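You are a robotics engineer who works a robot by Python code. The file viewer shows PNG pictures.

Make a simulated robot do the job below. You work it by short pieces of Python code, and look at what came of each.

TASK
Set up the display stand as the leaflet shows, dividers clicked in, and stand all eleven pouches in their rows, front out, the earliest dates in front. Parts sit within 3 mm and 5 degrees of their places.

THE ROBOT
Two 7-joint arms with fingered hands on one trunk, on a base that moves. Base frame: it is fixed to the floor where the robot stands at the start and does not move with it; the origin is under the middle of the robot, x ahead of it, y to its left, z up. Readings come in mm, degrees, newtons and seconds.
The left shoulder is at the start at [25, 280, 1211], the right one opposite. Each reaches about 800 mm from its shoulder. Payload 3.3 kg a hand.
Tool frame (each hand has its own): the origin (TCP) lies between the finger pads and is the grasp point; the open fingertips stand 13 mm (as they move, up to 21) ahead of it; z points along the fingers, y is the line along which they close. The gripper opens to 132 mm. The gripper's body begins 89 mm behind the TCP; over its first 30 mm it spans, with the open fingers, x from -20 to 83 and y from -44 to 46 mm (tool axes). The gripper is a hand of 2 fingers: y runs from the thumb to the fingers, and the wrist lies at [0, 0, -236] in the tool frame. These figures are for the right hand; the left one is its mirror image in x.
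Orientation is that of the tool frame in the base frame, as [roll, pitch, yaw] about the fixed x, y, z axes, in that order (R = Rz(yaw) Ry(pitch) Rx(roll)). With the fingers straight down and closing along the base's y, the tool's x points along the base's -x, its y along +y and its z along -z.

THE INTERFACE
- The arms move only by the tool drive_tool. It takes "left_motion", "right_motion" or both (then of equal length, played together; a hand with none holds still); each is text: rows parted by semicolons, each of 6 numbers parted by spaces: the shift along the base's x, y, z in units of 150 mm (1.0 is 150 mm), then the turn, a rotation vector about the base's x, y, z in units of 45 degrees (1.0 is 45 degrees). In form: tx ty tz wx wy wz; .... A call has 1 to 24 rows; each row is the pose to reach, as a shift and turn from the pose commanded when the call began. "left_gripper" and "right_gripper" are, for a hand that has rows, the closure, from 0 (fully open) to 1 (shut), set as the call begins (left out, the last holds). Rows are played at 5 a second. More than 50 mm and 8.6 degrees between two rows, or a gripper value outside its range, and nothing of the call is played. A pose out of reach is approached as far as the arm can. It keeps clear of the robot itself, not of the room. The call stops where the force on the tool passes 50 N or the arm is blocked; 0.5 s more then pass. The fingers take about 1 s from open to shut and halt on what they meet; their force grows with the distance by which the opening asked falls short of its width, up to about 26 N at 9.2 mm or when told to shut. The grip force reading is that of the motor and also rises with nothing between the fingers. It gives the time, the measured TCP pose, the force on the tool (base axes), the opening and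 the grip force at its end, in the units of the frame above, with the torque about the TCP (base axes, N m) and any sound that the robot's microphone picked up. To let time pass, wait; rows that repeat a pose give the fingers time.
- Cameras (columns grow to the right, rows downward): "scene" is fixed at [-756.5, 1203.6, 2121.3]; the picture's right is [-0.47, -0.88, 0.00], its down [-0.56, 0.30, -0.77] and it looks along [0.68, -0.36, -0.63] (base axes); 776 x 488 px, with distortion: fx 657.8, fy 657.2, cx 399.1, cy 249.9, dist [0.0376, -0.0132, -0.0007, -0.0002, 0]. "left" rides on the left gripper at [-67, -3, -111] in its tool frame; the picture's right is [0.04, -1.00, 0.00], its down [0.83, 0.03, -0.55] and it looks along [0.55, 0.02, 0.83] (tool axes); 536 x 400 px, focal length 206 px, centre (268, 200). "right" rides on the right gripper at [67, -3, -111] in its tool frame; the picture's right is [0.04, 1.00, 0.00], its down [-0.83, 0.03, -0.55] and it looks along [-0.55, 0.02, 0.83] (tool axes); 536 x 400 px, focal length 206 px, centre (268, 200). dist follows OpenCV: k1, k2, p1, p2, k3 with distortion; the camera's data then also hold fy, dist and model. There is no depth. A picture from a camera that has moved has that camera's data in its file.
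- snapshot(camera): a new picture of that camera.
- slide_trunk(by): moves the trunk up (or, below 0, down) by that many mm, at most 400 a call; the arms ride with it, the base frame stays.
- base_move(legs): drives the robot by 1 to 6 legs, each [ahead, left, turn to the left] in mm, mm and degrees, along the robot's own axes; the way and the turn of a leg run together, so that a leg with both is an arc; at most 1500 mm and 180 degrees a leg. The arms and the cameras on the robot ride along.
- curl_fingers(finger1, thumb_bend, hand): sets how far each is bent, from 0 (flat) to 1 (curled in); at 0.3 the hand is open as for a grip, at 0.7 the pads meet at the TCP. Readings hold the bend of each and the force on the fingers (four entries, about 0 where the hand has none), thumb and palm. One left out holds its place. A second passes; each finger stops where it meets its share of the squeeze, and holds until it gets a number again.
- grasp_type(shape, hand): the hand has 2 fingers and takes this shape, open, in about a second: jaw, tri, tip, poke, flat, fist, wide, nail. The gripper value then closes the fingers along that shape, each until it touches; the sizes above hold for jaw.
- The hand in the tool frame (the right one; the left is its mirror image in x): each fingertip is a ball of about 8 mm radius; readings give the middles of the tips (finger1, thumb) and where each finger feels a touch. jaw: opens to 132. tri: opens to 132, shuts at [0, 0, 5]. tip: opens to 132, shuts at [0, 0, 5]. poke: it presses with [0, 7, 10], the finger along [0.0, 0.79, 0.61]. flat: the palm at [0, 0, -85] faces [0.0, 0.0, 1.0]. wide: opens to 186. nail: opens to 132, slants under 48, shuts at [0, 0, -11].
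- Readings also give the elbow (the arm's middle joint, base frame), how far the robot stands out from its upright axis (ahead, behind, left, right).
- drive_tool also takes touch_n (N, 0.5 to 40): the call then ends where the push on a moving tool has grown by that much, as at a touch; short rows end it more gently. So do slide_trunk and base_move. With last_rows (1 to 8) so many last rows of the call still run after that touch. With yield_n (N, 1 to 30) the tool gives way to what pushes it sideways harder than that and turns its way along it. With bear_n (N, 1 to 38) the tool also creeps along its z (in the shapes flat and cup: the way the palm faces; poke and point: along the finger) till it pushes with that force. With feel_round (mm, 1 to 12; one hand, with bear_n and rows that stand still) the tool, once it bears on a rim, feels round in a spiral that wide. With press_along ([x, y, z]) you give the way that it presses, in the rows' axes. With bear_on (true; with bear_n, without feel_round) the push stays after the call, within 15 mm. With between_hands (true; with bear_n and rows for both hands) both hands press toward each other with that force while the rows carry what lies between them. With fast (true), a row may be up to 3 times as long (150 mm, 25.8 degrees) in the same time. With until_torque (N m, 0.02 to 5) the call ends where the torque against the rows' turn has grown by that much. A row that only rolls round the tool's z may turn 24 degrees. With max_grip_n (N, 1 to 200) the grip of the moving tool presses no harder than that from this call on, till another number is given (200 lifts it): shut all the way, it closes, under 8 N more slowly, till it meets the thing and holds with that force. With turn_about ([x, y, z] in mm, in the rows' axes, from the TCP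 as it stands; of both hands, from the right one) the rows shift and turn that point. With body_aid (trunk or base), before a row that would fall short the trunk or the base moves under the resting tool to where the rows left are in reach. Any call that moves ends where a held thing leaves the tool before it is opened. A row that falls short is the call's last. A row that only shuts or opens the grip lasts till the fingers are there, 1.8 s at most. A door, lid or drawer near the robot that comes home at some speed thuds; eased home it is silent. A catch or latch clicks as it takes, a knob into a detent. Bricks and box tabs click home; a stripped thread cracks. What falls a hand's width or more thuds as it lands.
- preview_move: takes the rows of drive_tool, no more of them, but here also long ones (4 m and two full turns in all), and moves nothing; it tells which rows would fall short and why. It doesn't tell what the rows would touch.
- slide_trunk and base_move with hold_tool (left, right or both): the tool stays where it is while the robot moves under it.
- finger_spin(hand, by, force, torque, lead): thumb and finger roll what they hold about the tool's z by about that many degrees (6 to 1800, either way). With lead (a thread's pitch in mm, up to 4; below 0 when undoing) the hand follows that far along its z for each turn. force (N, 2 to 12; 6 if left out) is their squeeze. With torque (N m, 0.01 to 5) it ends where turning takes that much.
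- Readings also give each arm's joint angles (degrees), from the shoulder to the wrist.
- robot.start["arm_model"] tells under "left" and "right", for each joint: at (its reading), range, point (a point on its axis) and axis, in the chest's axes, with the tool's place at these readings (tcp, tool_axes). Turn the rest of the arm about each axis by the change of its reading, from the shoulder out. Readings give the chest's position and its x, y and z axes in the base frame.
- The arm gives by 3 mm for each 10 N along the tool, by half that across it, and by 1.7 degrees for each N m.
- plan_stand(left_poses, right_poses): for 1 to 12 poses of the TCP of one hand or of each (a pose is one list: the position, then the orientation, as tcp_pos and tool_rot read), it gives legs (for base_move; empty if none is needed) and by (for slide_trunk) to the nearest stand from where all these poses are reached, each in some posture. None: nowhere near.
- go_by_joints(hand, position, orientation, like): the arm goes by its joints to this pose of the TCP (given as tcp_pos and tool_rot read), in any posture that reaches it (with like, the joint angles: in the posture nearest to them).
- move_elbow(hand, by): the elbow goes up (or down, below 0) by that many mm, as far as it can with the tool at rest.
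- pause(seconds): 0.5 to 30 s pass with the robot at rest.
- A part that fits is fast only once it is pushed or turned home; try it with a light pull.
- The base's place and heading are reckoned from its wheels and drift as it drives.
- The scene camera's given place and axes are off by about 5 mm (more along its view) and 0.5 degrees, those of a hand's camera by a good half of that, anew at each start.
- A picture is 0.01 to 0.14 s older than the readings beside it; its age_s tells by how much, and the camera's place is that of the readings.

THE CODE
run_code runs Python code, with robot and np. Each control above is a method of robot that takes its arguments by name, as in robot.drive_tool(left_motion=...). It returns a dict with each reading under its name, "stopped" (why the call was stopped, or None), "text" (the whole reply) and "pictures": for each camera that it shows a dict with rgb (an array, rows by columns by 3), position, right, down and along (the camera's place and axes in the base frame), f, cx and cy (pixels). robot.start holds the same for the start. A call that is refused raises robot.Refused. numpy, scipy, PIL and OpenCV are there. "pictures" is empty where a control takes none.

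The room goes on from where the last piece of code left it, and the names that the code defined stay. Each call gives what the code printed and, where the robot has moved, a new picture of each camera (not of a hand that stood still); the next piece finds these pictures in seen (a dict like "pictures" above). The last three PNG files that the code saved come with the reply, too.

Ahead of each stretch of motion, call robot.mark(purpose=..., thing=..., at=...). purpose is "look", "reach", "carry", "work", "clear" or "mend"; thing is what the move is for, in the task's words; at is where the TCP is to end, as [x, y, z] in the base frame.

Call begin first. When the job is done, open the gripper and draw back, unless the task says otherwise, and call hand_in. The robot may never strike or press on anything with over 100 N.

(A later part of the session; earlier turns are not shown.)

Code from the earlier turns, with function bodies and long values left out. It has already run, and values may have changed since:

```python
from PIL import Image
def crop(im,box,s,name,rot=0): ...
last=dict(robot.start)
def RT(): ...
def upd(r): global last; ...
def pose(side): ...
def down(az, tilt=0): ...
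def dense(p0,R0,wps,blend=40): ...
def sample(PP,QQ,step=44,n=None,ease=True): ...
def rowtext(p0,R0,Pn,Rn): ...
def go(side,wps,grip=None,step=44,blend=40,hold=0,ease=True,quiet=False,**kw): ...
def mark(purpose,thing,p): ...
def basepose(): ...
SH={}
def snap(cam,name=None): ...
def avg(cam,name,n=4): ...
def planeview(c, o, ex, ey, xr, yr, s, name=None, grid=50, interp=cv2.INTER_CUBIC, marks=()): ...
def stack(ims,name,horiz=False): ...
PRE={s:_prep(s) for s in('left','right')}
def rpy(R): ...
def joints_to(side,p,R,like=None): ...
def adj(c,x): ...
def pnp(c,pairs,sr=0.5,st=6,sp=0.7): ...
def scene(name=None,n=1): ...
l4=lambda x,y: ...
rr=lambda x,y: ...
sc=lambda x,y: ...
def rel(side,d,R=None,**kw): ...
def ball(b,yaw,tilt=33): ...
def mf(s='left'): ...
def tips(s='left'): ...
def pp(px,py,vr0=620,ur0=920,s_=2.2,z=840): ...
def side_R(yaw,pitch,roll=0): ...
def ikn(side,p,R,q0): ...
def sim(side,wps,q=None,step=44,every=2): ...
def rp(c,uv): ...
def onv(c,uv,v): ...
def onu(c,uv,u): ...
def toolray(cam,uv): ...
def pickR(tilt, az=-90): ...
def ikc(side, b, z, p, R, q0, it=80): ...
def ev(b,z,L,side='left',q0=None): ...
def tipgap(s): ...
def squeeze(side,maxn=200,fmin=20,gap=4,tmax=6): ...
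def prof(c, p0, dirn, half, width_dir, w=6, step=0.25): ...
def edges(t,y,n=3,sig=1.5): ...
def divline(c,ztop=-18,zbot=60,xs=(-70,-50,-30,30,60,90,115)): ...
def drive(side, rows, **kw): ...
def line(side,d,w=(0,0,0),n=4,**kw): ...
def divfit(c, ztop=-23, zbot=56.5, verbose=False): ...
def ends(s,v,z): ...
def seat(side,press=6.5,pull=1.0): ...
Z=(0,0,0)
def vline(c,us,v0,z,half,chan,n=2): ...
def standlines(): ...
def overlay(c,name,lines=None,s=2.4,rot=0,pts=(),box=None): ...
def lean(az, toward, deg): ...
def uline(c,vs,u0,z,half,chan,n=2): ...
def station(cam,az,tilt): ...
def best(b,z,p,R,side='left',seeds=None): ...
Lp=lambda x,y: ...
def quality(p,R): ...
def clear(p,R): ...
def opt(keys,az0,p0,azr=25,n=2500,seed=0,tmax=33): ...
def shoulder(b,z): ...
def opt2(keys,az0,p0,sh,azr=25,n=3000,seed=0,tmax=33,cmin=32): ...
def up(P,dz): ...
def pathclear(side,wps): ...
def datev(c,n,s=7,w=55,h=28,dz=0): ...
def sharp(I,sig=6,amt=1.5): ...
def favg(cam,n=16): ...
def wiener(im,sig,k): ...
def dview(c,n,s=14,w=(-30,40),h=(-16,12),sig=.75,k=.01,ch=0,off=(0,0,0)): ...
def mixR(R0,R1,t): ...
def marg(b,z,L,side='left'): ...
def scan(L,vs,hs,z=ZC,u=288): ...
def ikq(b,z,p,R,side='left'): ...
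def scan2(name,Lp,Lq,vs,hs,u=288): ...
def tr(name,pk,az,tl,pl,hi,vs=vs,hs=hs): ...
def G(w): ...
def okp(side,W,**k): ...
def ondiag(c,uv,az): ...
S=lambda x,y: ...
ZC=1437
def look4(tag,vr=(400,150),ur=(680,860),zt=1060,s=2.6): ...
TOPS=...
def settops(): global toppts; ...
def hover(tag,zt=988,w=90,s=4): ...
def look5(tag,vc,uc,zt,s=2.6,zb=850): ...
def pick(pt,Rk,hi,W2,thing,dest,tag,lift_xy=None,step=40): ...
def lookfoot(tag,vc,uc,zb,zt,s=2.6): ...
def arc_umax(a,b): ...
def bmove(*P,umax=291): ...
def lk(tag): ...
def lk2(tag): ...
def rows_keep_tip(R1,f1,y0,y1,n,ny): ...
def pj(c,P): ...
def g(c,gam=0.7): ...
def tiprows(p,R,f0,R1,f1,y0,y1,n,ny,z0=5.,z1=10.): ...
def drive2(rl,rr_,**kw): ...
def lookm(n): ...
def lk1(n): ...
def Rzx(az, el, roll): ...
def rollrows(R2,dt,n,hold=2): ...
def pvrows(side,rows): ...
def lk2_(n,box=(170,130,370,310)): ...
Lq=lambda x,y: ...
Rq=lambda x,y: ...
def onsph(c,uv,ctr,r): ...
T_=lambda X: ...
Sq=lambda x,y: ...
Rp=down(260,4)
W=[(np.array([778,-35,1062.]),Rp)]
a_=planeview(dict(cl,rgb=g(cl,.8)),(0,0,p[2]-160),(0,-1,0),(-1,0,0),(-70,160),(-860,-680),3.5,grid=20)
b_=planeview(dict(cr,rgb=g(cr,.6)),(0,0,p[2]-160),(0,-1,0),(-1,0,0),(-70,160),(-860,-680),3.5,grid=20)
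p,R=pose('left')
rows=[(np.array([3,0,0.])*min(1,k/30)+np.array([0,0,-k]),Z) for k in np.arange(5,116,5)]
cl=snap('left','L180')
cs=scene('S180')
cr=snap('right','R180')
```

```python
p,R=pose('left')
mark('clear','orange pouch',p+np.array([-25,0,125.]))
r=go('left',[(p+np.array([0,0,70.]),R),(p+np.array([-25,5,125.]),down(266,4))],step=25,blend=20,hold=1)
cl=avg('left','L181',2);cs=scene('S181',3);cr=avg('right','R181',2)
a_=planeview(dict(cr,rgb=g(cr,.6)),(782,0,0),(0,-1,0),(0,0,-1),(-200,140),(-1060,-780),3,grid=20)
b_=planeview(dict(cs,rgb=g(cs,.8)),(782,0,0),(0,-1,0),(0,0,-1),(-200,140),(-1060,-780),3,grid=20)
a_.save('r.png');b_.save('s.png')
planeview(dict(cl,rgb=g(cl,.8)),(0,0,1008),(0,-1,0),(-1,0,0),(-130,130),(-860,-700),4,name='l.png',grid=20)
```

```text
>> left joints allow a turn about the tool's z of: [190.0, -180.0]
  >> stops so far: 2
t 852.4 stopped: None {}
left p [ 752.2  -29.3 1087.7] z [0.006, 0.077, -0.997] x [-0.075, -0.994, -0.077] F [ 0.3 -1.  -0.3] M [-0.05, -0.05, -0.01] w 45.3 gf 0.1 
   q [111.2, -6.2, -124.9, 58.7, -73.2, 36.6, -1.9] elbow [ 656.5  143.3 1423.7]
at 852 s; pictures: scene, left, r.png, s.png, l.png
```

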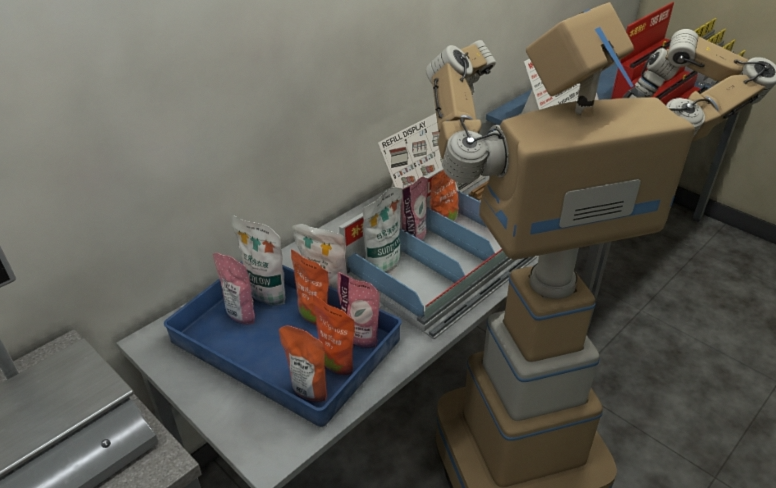

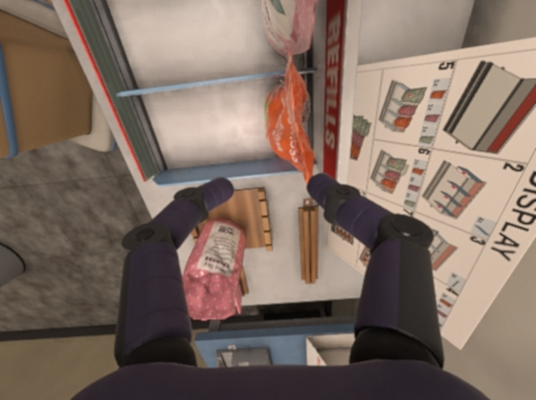

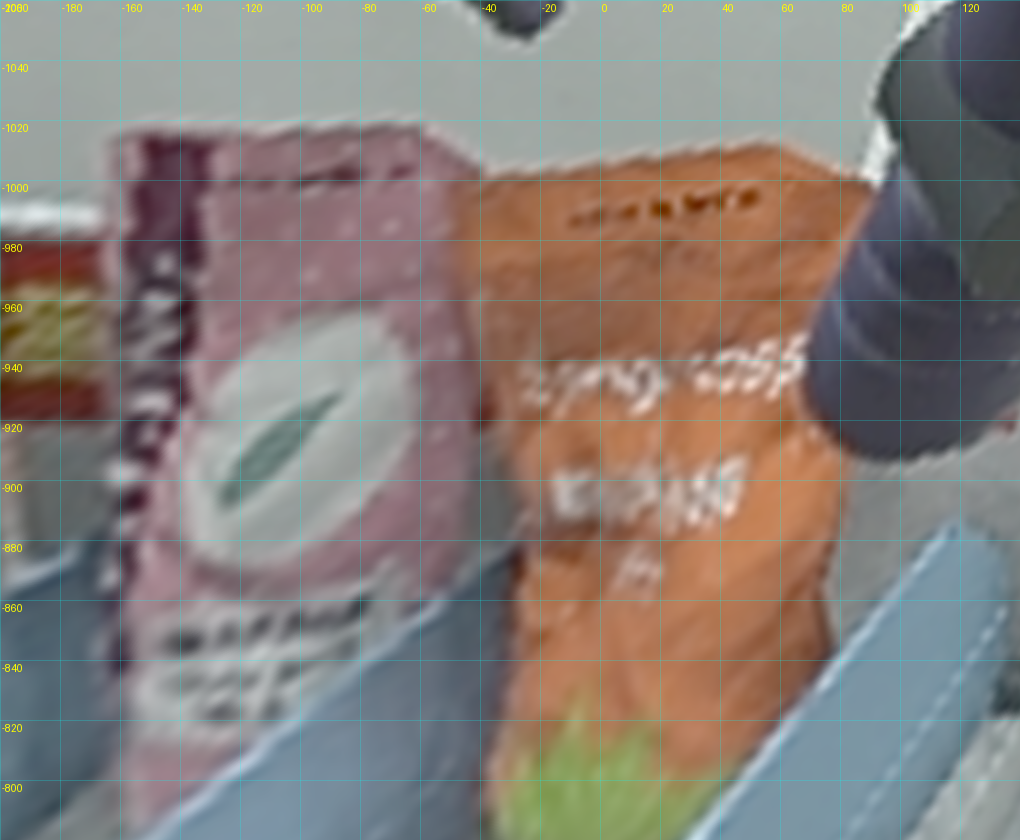

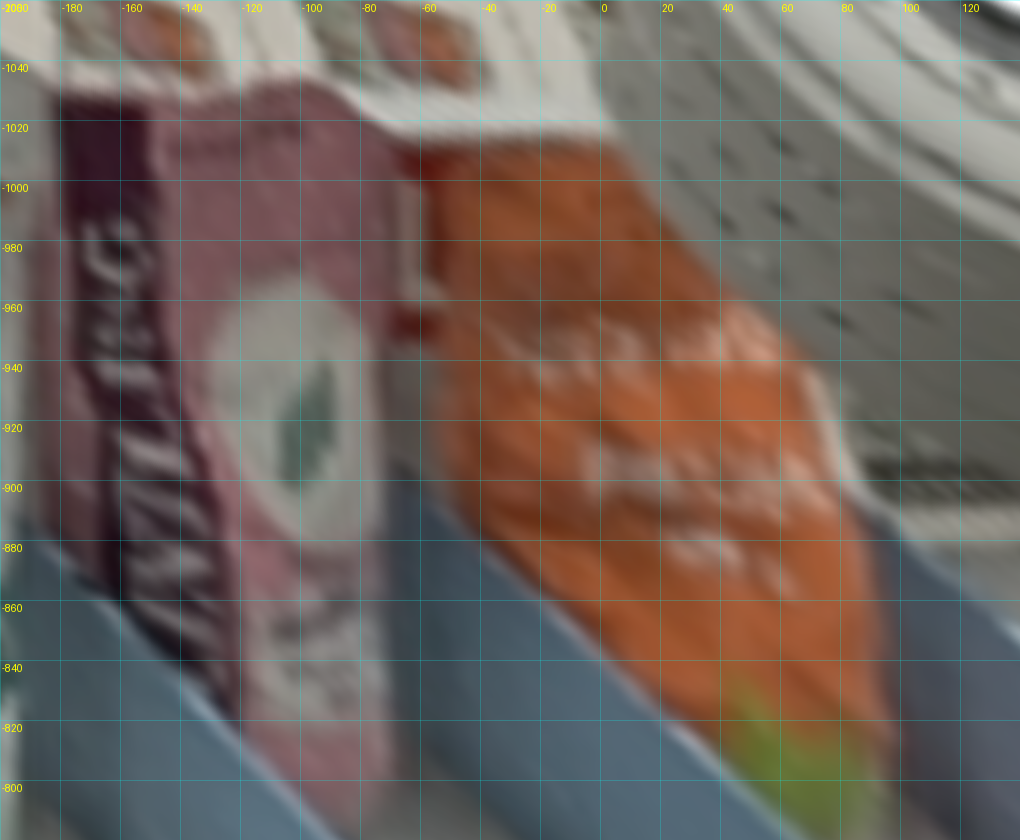

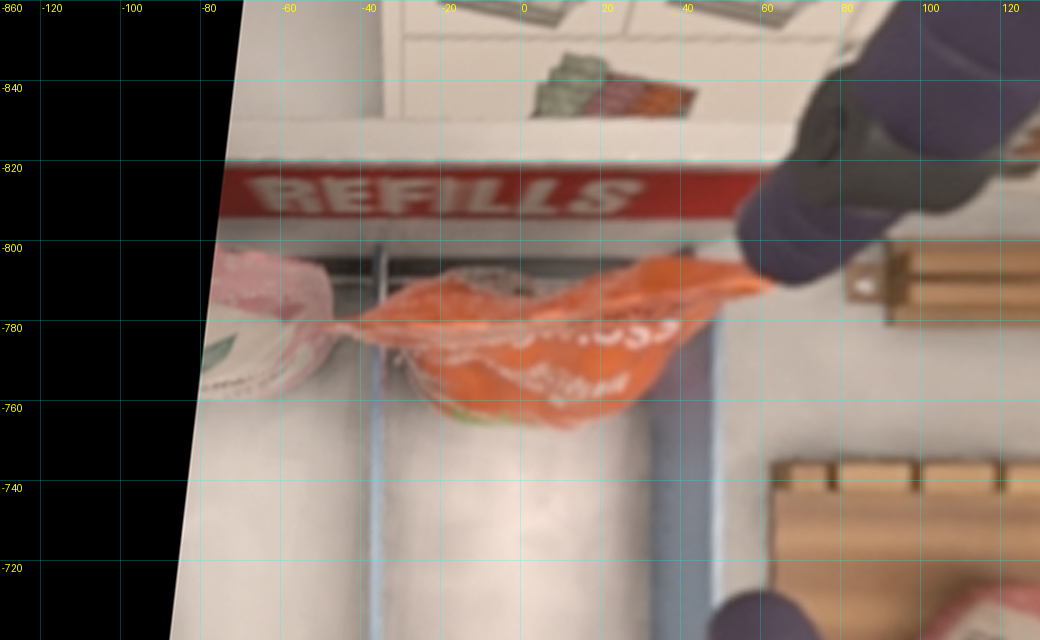

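```python
print(TOPS, ZC)
cs=SH['S181'];crop(cs['rgb'],(190,190,420,430),4.5,'s.png')
```

```text
{'P1': ((555, 506), (679, 536), 990), 'O3': ((530, 624), (660, 638), 990), 'O4': ((709, 548), (844, 558), 990), 'P2': ((797, 178), (797, 52), 1014), 'O1': ((675, 757), (802, 782), 990), 'W2': ((865, 571), (1035, 605), 1045), 'O2b': ((511, 731), (640, 763), 985), 'Pb': ((868, 683), (994, 710), 988), 'Wp': ((769, 464), (929, 494), 1035), 'W1': ((767, 359), (773, 194), 1064)} 1437
at 852 s; pictures: s.png
```

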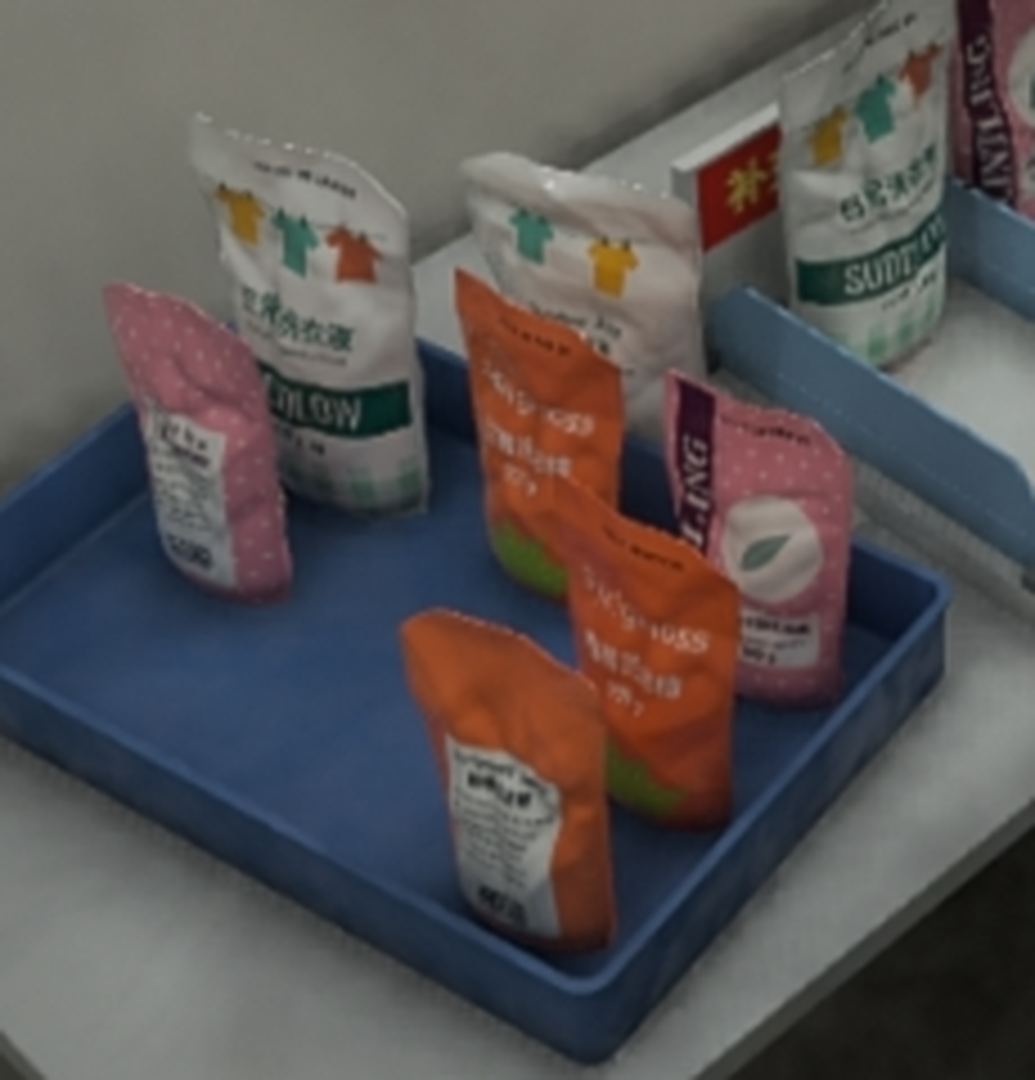

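```python
TOPS['O1']=((779,48),(792,-72),1012);settops()
def PL(p,az,tilt,zs): return [(np.array([p[0],p[1],z]),down(az,tilt)) for z in zs]
for zc in (1336,1437):
    ZC=zc
    for tl in (-4,-10):
        print('chest',zc,'tilt',tl)
        scan2('Pb',PL((931,697),12,tl,(929,1035,1180)),PL((716,106),-91,tl,(955,1070))+PL((680,106),-91,tl,(1180,)),(180,250,320,390,460,530),(-12,-24,-36))
ZC=1437
```

```text
chest 1336 tilt -4
Pb  v: 180 250 320 390 460 530  |  180 250 320 390 460 530
   h  -12   .   .   .   .   .   .  |   10   .   .   .   .   .
   h  -24   .   .   .   .   0   .  |   24  14   .   .   .   .
   h  -36   .   .   .   .   .   0  |   22  24  17   .   .   .
chest 1336 tilt -10
Pb  v: 180 250 320 390 460 530  |  180 250 320 390 460 530
   h  -12   .   .   .   .   .   .  |   18   .   .   .   .   .
   h  -24   .   .   0   3   6   8  |   27  22   1   .   .   .
   h  -36   .   .   .   .   0   1  |   23  25  25   4   .   .
chest 1437 tilt -4
Pb  v: 180 250 320 390 460 530  |  180 250 320 390 460 530
   h  -12   .   .   .   .   .   .  |    0   .   .   .   .   .
   h  -24   .   .   .   .   .   .  |   24   4   .   .   .   .
   h  -36   .   .   .   0   4   8  |   24  24   8   .   .   .
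chest 1437 tilt -10
Pb  v: 180 250 320 390 460 530  |  180 250 320 390 460 530
   h  -12   .   .   .   .   .   .  |   12   .   .   .   .   .
   h  -24   .   .   .   .   .   .  |   27  16   .   .   .   .
   h  -36   .   .   .   .   4   8  |   23  26  20   .   .   .
at 852 s; pictures: none, as the robot has not moved
```

```python
ZC=1336
for tl in (-14,-18):
    print('tilt',tl)
    scan2('Pb',PL((931,697),12,tl,(929,1035,1150)),PL((716,106),-91,tl,(955,1070))+PL((660,106),-91,tl,(1150,)),(260,300,340,380,420,460),(-18,-24,-30,-36))
for z in (929,1035,1150): print(z,ikq((288,340,-26),1336,np.array([931,697,z]),down(12,-16))[:2])
print(PRE['left'][4])
```

```text
tilt -14
Pb  v: 260 300 340 380 420 460  |  260 300 340 380 420 460
   h  -18   8   8   9  10  11  11  |   14   1   .   .   .   .
   h  -24   3   3   5   6   8   9  |   25  15   1   .   .   .
   h  -30   .   .   .   0   2   5  |   28  25  15   .   .   .
   h  -36   .   .   .   .   .   0  |   27  27  26  15   .   .
tilt -18
Pb  v: 260 300 340 380 420 460  |  260 300 340 380 420 460
   h  -18   9   9  10  11  12  13  |   19   8   .   .   .   .
   h  -24   3   4   5   7   8  10  |   29  20   8   .   .   .
   h  -30   .   .   .   0   3   5  |   29  29  21   8   .   .
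   h  -36   .   .   .   .   .   .  |   28  29  29  22   7   .
929 (30, array([  80.1,   64.9, -103.7,   65.9,  -54.1,   -5.2,   40.7]))
1035 (15, array([ 105.6,   68.5, -114.6,   74.2,  -69. ,   -2.9,   43.8]))
1150 (3, array([ 132.1,   62.6, -130.1,   71.7,  -81. ,    6.9,   42.8]))
[[ -66.  170.]
 [ -23.  147.]
 [-147.  147.]
 [   2.  144.]
 [ -84.   84.]
 [-115.  115.]
 [-172.  172.]]
at 852 s; pictures: none, as the robot has not moved
```

```python
Rk=down(12,-16);pt=np.array([931,697,929.]);ph=pt+np.array([-6,-1,108.])
W=[(np.array([725,40,1150.]),down(280,0)),(np.array([760,330,1160.]),down(-25,-12))]
print(pathclear('left',W));assert okp('left',W)
mark('reach','pink pouch 10 OCT 29',ph)
r=go('left',W,grip=G(66))
assert bmove(288,300,-24)
W=[(np.array([850,690,1125.]),down(5,-16)),(ph,Rk)]
print(pose('left')[0],pathclear('left',W));assert okp('left',W+[(pt,Rk)])
r=go('left',W,hold=1)
cl=hover('182')
```

```text
[ 72.  85.  98. 110. 120. 127. 132. 125. 112.  99.  90.  83.  79.  80.  80.  80.  81.  82.  82.  82.  83.  84.  84.]
11 rows: left hand would fall short: row 11 (row 11: joint 3, 5 at its end (1 is at the shoulder); short by 8.0 mm and 1.0 degrees; another posture of the arm reaches the last pose; with body_aid the robot looks for a place from which the rows are in reach)
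left fingertips at the last pose, as now bent (base frame): [[619.0, 518.0, 1153.0], [627.0, 579.0, 1153.0]]
Traceback (most recent call last):
  File "code322", line 3, in <module>
    print(pathclear('left',W));assert okp('left',W)
                                      ~~~^^^^^^^^^^
AssertionError
at 852 s; pictures: scene
```

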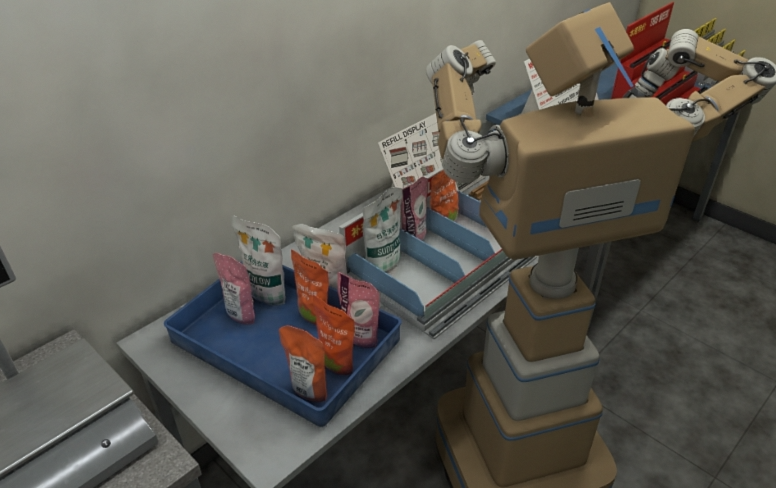

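```python
ZC=1437
scan2('Pb',PL((931,697),12,-18,(929,1035))+PL((800,690),5,-18,(1130,)),PL((716,106),-91,-18,(955,1070))+PL((670,300),-70,-18,(1175,)),(300,320,340,360,380),(-22,-26,-30))
Rk=down(12,-18)
mark('reach','pink pouch 10 OCT 29',ph)
r=upd(robot.slide_trunk(by=float(1434-last['chest position'][2])));print(r['stopped'],r['chest position'])
```

```text
Pb  v: 300 320 340 360 380  |  300 320 340 360 380
   h  -22   .   .   9   9  10  |    .   .   .   .   .
   h  -26  13  10   8   6   6  |   11   .   .   .   .
   h  -30  20  17  13   8   5  |    6   9   .   .   .
None [248.9, 176.8, 1430.8]
at 854 s; pictures: scene, right, left
```

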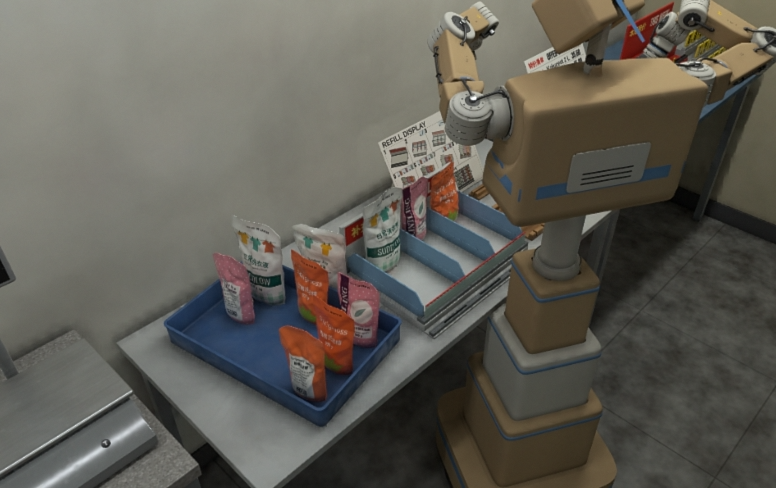

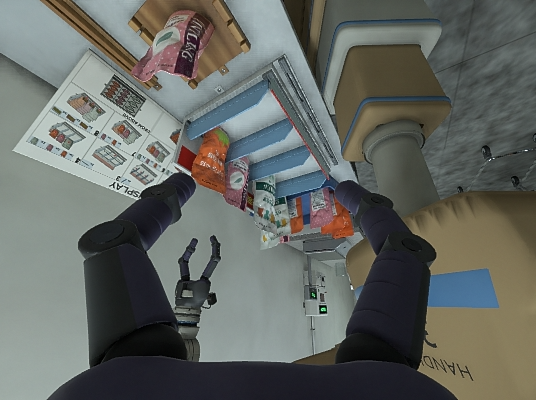

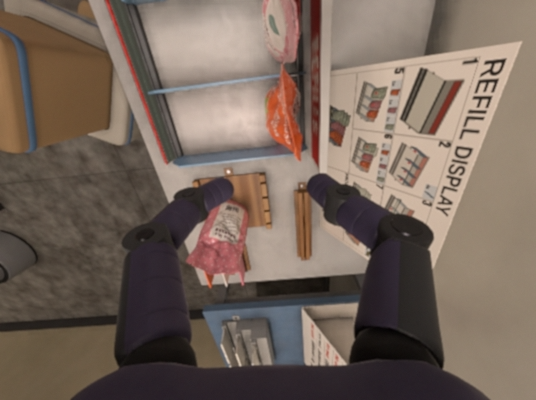

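```python
assert bmove(288,295,-28)
W=[(np.array([770,450,1160.]),down(-45,-8)),(np.array([870,680,1115.]),down(5,-18)),(ph,Rk)]
print(pose('left')[0],pathclear('left',W));assert okp('left',W+[(pt,Rk)])
r=go('left',W,grip=G(66),hold=1)
cl=hover('182')
```

```text
base None [280.6 288.7 -28. ] chest z 1431.7
[ 753.6  179.4 1184.5] [107. 106. 105. 103. 101. 100.  98.  97.  96.  94.  92.  92.  95. 100. 107. 110. 107. 104. 103. 103.  98.  92.  89.  88.  81.  77.  76.  80.  86.  90.  91.
  88.  73.  56.  48.  44.]
20 rows: every row is in reach
left fingertips at the last pose, as now bent (base frame): [[687.0, 925.0, 924.0], [656.0, 979.0, 924.0]]
  >> left joints allow a turn about the tool's z of: [220.0, -140.0]
  >> stops so far: 2
t 861.0 stopped: None {}
left p [ 925.6  696.4 1038.4] z [0.303, 0.07, -0.95] x [0.93, 0.194, 0.311] F [ 0.2 -0.5  0.4] M [0.02, 0.0, -0.01] w 65.3 gf 0.1 
   q [93.7, 74.4, -123.1, 72.1, -48.2, -2.4, 40.9] elbow [ 655.1  719.8 1418.9]
cam [ 830.2  679.  1123.4]
at 861 s; pictures: scene, right, left, a.png
```

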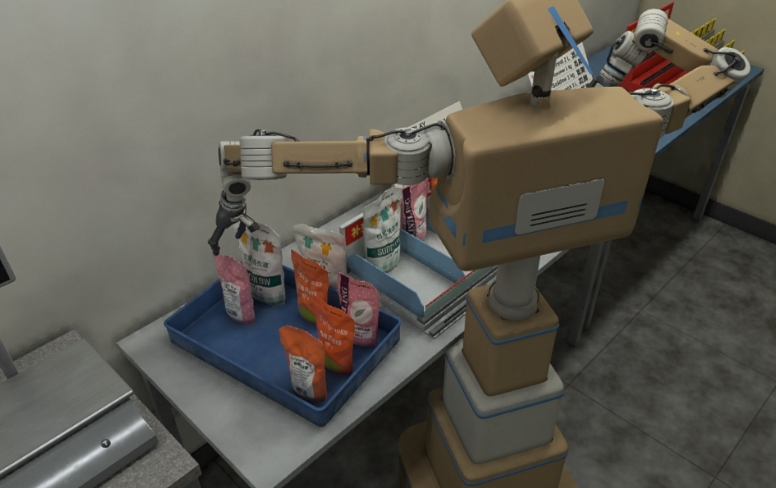

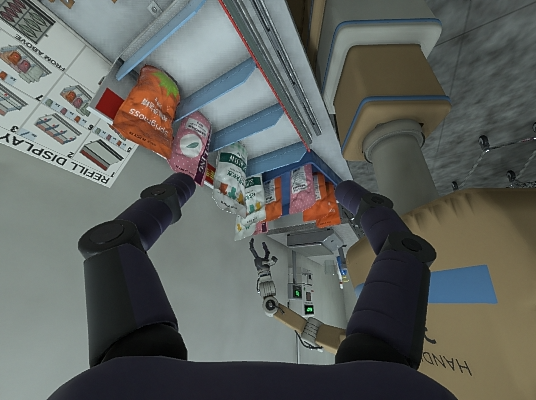

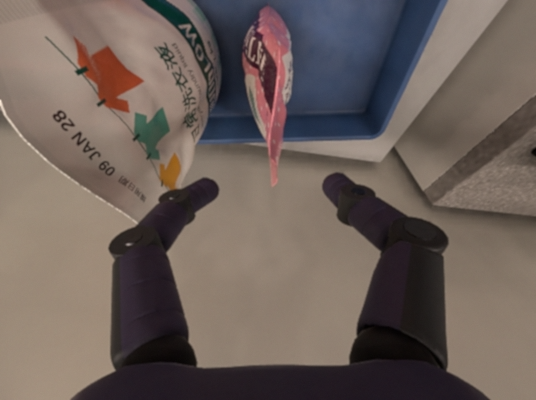

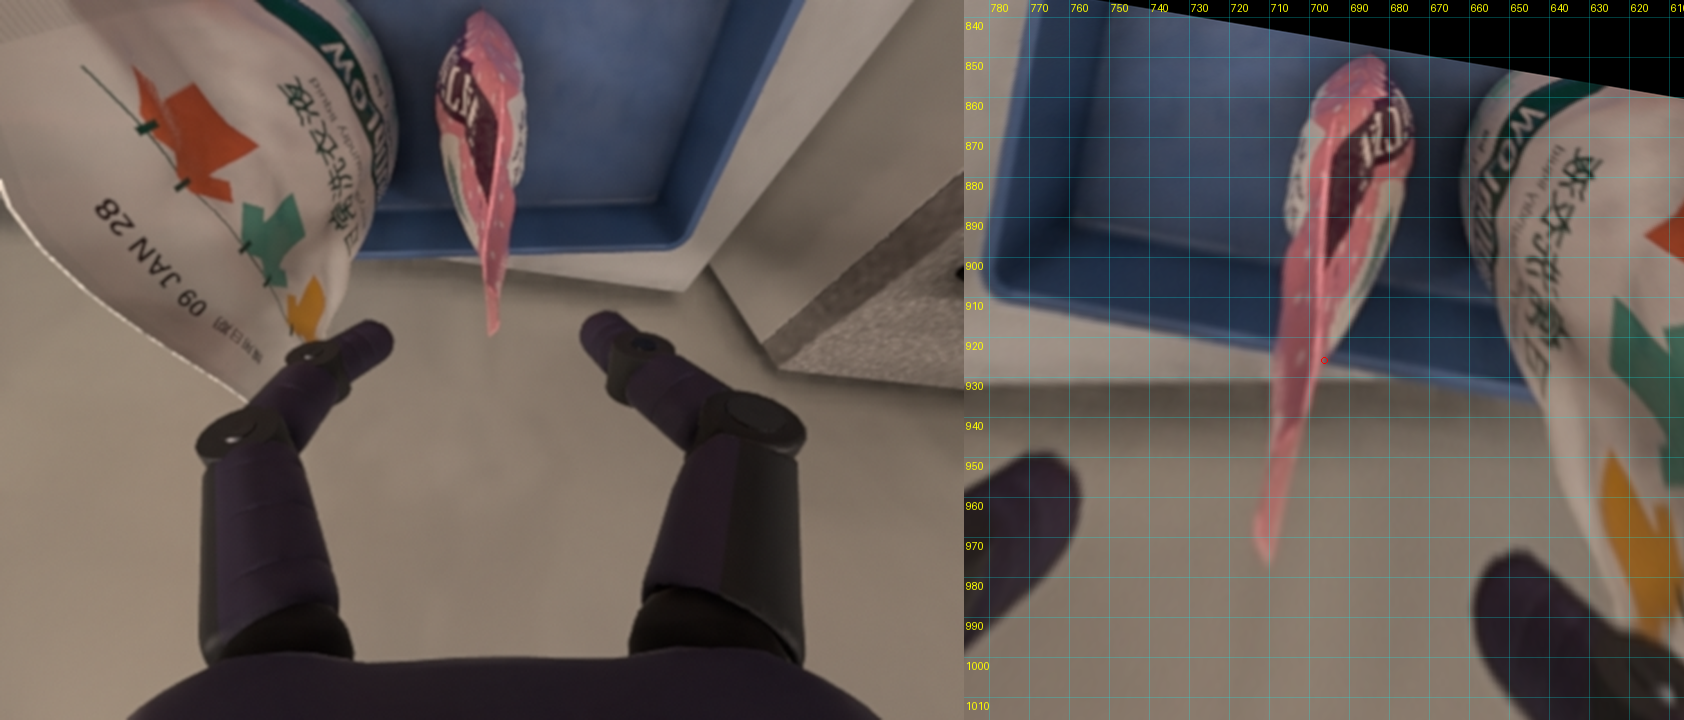

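```python
Rk=down(9,-18);pt=np.array([929,703,929.])
W1=[(np.array([921,702,1000.]),Rk)]
W2=[(np.array([800,688,1128.]),down(3,-18)),(np.array([700,600,1180.]),down(-30,-18)),(np.array([668,400,1178.]),down(-72,-18)),(np.array([685,180,1100.]),down(-91,-18)),(np.array([712,106,1064.]),down(-91,-18))]
a1=okp('left',[(pt,Rk)]+W1+W2[:2],step=48);
print(robot.preview_move(left_motion=rowtext(*pose('left'),[w[0] for w in [(pt,Rk)]+W1+W2]+[np.array([716,106,955.])],[w[1] for w in [(pt,Rk)]+W1+W2]+[W2[-1][1]]))['text'])
```

```text
12 rows: every row is in reach
left fingertips at the last pose, as now bent (base frame): [[473.0, 747.0, 1174.0], [490.0, 827.0, 1174.0]]
left hand would fall short: row 5, 6, 7, 8 (row 5: joint 2, 4 at its end (1 is at the shoulder); short by 193.0 mm and 40.0 degrees; another posture of the arm reaches the last pose; with body_aid the robot looks for a place from which the rows are in reach)
left fingertips at the last pose, as now bent (base frame): [[609.0, 309.0, 949.0], [688.0, 333.0, 949.0]]
at 861 s; pictures: scene
```

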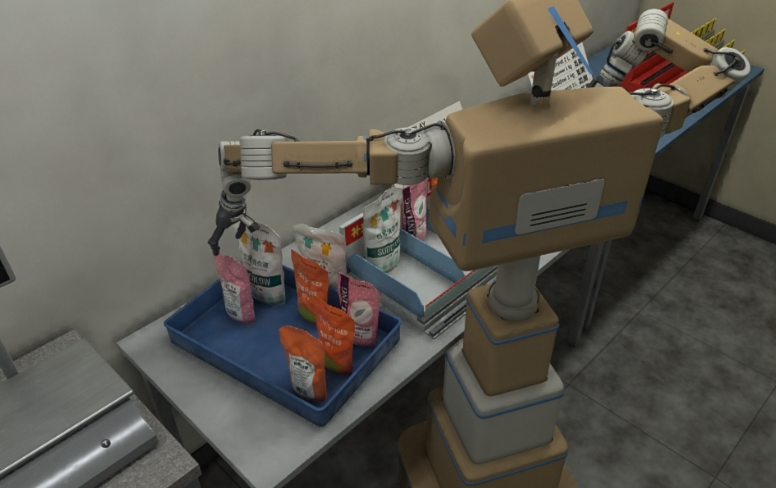

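```python
def pvw(side,W,n=24):
    p0,R0=pose(side);PP,QQ=dense(p0,R0,W,40);Pn,Rn=sample(PP,QQ,44,n,False)
    t=robot.preview_move(**{side+'_motion':rowtext(p0,R0,Pn,Rn)})['text'].split('\n')[0];print(t)
    if 'every row' not in t:
        import re;m=re.search(r'row (\d+)',t);print('   at',Pn[int(m.group(1))-1].round())
    return 'every row' in t
Rp=down(-91,-18)
for um in (710,730):
    W2=[(np.array([815,690,1125.]),down(0,-18)),(np.array([um+25,600,1200.]),down(-50,-18)),(np.array([um,450,1200.]),down(-88,-18)),(np.array([690,200,1140.]),Rp),(np.array([710,106,1064.]),Rp)]
    pvw('left',[(pt,Rk)]+W1+W2+[(np.array([716,106,955.]),Rp)])
```

```text
left hand would fall short: row 19, 20, 21, 22, 23, 24 (row 19: joint 1, 2 at its end (1 is at the shoulder); short by 18.0 mm and 0.0 degrees; another posture of the arm reaches the last pose; with body_aid the robot looks for a place from which the rows are in reach)
   at [ 693.  241. 1150.]
left hand would fall short: row 19, 20, 21, 22, 23, 24 (row 19: joint 1, 2 at its end (1 is at the shoulder); short by 17.0 mm and 0.0 degrees; another posture of the arm reaches the last pose; with body_aid the robot looks for a place from which the rows are in reach)
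   at [ 697.  241. 1150.]
at 861 s; pictures: scene
```

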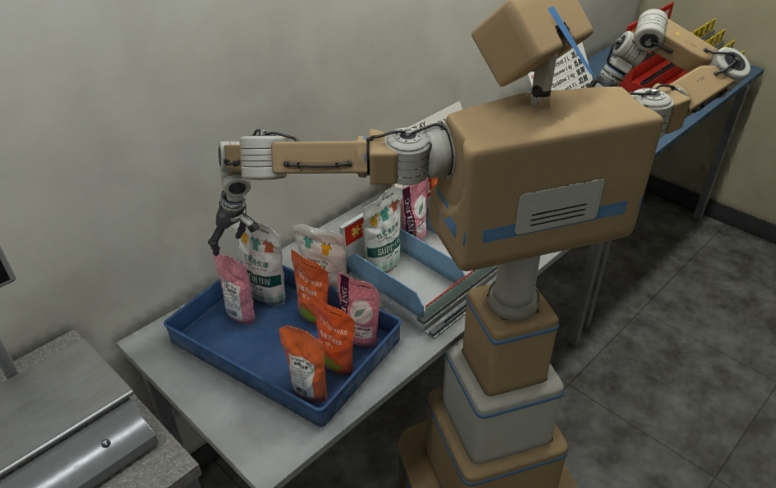

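```python
for dv in (180,250,320):
    sh=np.array([0,dv,0.])
    W2=[(np.array([815,690,1125.]),down(0,-18)),(np.array([712,610,1192.]),down(-75,-18))]
    W3=[(np.array([692,250,1150.]),Rp),(np.array([708,106,1064.]),Rp)]
    print(dv);pvw('left',[(pt,Rk)]+W1+W2+[(w[0]+sh,w[1]) for w in W3]+[(np.array([716,106,955.])+sh,Rp)])
```

```text
180
every row is in reach
250
every row is in reach
320
every row is in reach
at 861 s; pictures: scene
```

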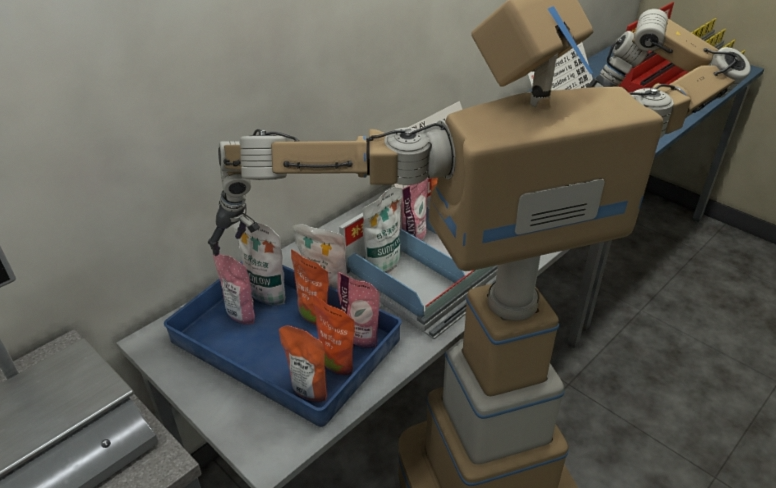

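```python
def close(side,n):
    r=upd(robot.drive_tool(**{side+'_motion':'0 0 0 0 0 0',side+'_gripper':1.0},max_grip_n=n))
    for i in range(5):
        if r[side+'_finger_force']>n-2.5: break
        r=upd(robot.pause(seconds=0.5))
    print('closed',r['clock'],'gap',round(tipgap(side),1),'gf',r[side+'_finger_force'],r[side+'_fingertips'],mf(side));return r
def st(side='left'): print('   t',last['clock'],'p',pose(side)[0].round(),'F',np.round(RT().T@np.array(last[side+'_ft_force']),1),'gap',round(tipgap(side),1),'gf',last[side+'_finger_force'],last[side+'_fingertips'],last['stopped'])
mark('reach','pink pouch 10 OCT 29',pt)
r=go('left',[(pt,Rk)],grip=G(54),step=32,quiet=True);st()
close('left',20);c0=snap('left','L183a')
W2=[(np.array([815,690,1125.]),down(0,-18)),(np.array([704,610,1192.]),down(-75,-18))]
mark('carry','pink pouch 10 OCT 29',(716,106,958))
r=go('left',W1,step=32,quiet=True);st();c1=snap('left','L183b')
stack([Image.fromarray(c['rgb']).crop((150,0,390,360)).resize((600,900),Image.LANCZOS) for c in (c0,c1)],'a.png',True)
```

```text
>> left joints allow a turn about the tool's z of: [230.0, -360.0]
  >> stops so far: 2
   t 862.5 p [929. 703. 928.] F [-0.3  0.3 -0.3] gap 53.2 gf 0.1 [[-0.6, 34.4, 5.0], [0.2, -34.8, 4.9]] None
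closed 864.8 gap 1.5 gf 20.0 [[0.5, 11.0, 6.9], [-0.1, -6.4, 4.8]] [-0.  -0.2  0.1]
  >> left joints allow a turn about the tool's z of: [220.0, -140.0]
  >> stops so far: 2
   t 866.0 p [920. 701. 999.] F [-0.2 -0.  -6. ] gap -3.6 gf 20.2 [[-0.4, 6.8, 4.3], [-0.4, -5.6, 3.8]] None
at 866 s; pictures: scene, left, a.png
```

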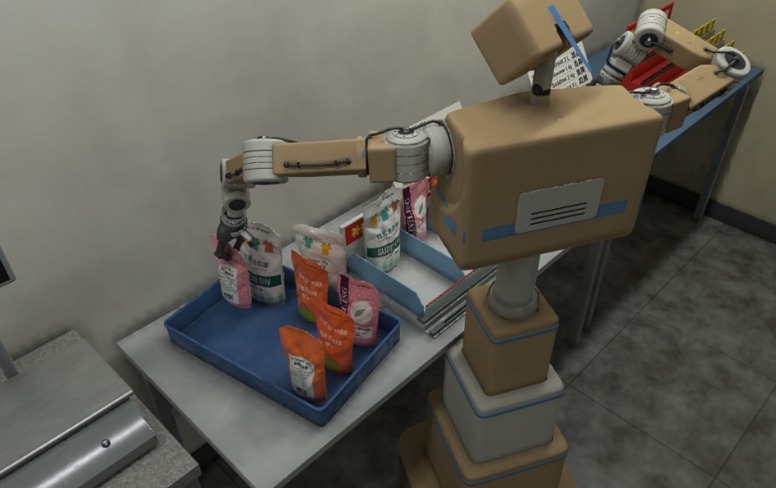

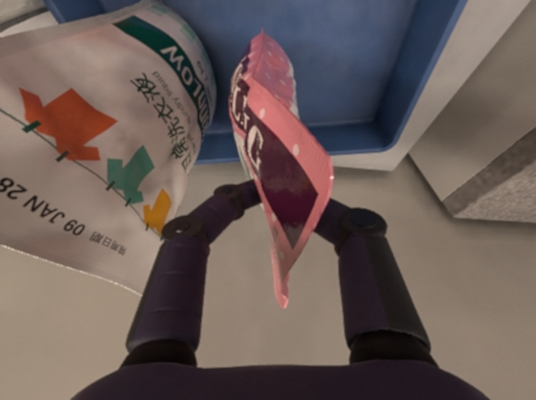

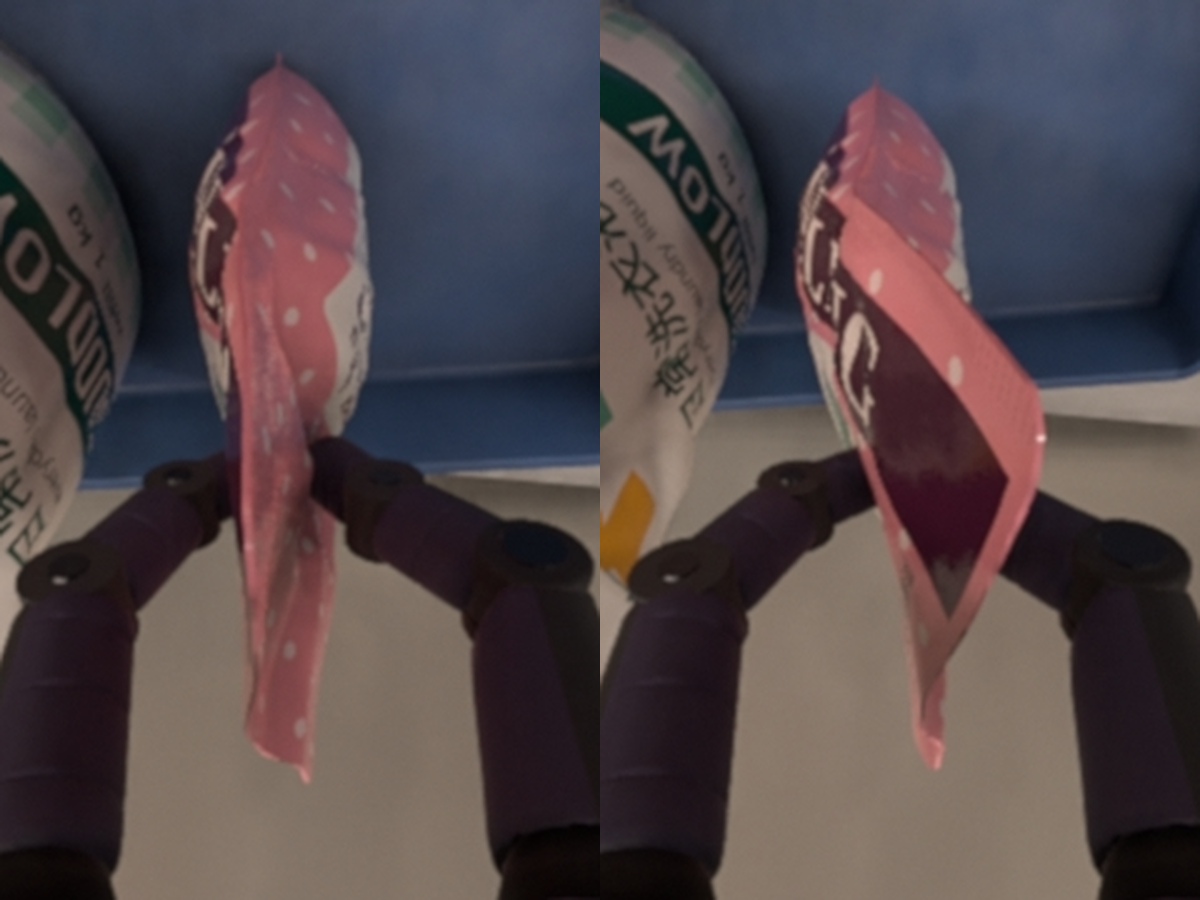

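```python
r=go('left',W2[:1],step=44,quiet=True,max_grip_n=15,ease=False);st();c2=snap('left','L183c')
stack([Image.fromarray(c['rgb']).crop((150,0,390,360)).resize((600,900),Image.LANCZOS) for c in (c1,c2)],'a.png',True)
```

```text
>> left joints allow a turn about the tool's z of: [200.0, -140.0]
  >> stops so far: 2
   t 869.7 p [ 816.  692. 1126.] F [ 0.4 -0.  -4.4] gap -1.3 gf 15.4 [[-1.1, 8.8, 6.5], [-0.4, -5.6, 3.8]] None
at 870 s; pictures: scene, left, a.png
```

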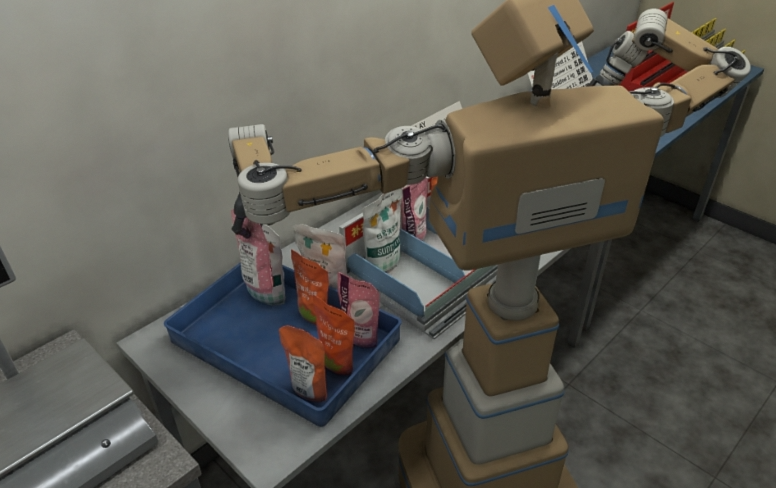

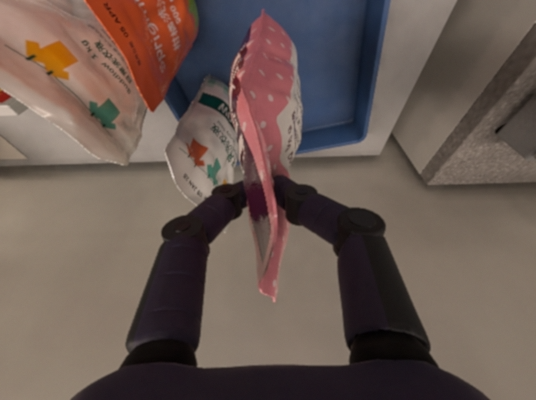

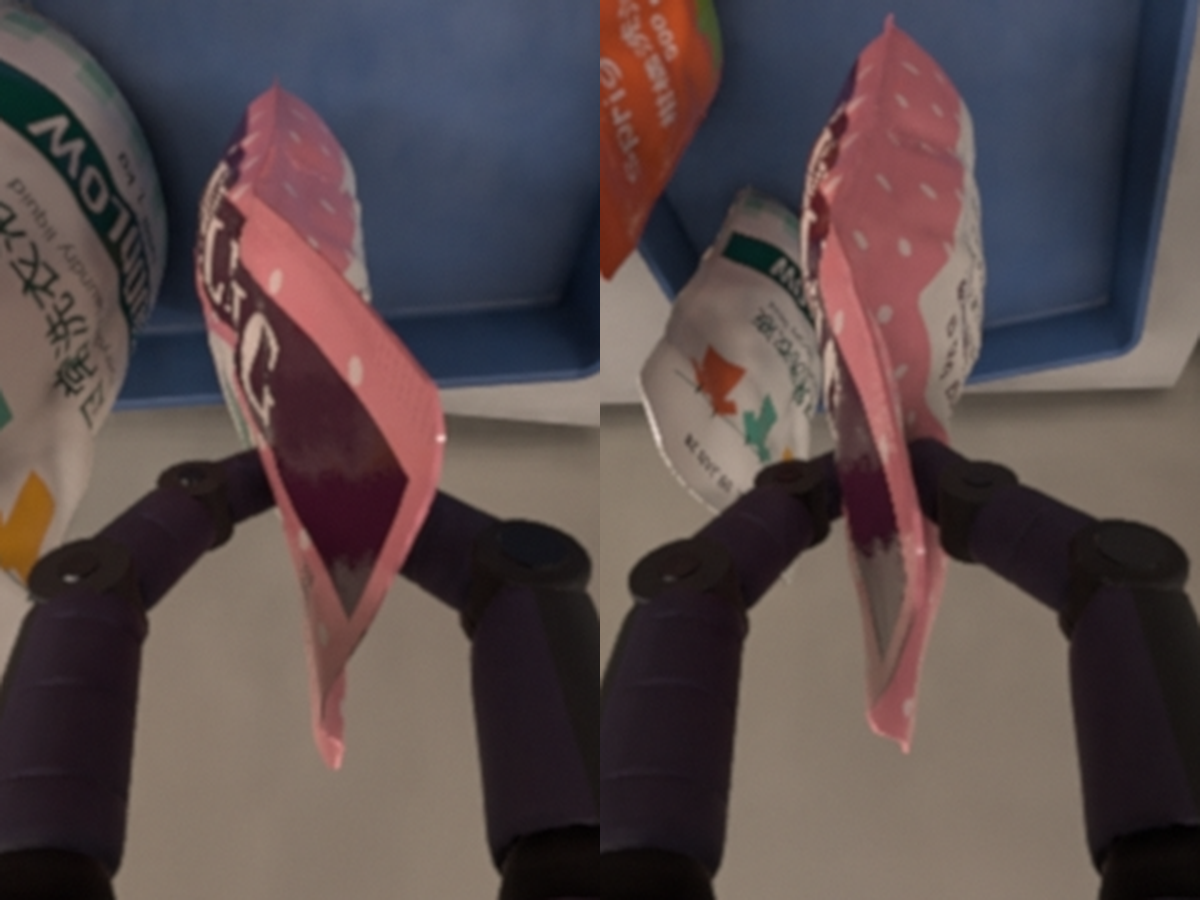

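```python
import inspect
print(st('left')); print(basepose())
```

```text
t 869.7 p [ 816.  692. 1126.] F [ 0.4 -0.  -4.4] gap -1.3 gf 15.4 [[-1.1, 8.8, 6.5], [-0.4, -5.6, 3.8]] None
None
[280.5 288.5 -28. ]
at 870 s; pictures: none, as the robot has not moved
```

```python
mark('carry','pink pouch 10 OCT 29 (second)',(716,106,959))
Rp=down(-91,-18)
r=go('left',[((704,610,1192),down(-75,-18))],quiet=True);st()
if not r['stopped'] and abs(last['left_ft_force'][2])>2.5:
    ok=bmove(282,109,-28);st()
    if ok and pvw('left',[((692,250,1150),Rp),((708,106,1064),Rp)]):
        r=go('left',[((692,250,1150),Rp),((708,106,1064),Rp)],quiet=True);st()
        lookfoot('184',106,716,904,1120)
```

```text
>> left joints allow a turn about the tool's z of: [150.0, -190.0]
  >> stops so far: 2
   t 873.0 p [ 705.  609. 1191.] F [-0.6 -0.1 -5.6] gap -1.5 gf 14.4 [[0.6, 6.3, 4.4], [1.3, -8.2, 5.3]] None
base None [290.2 116.6 -28.3] chest z 1431.1
   t 875.2 p [ 707.  432. 1191.] F [ 0.2 -0.1 -4.6] gap -1.4 gf 14.9 [[-0.5, 9.0, 6.1], [0.7, -5.3, 3.6]] None
every row is in reach
  >> left joints allow a turn about the tool's z of: [180.0, -170.0]
  >> stops so far: 2
   t 878.4 p [ 708.  107. 1064.] F [-0.1 -0.3 -5.1] gap -1.4 gf 15.2 [[-0.5, 9.0, 6.1], [0.7, -5.3, 3.6]] None
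cam [ 713.   204.8 1148.3] [ 346.7 -363.9 1323.7]
at 879 s; pictures: scene, right, left, a.png, b.png
```

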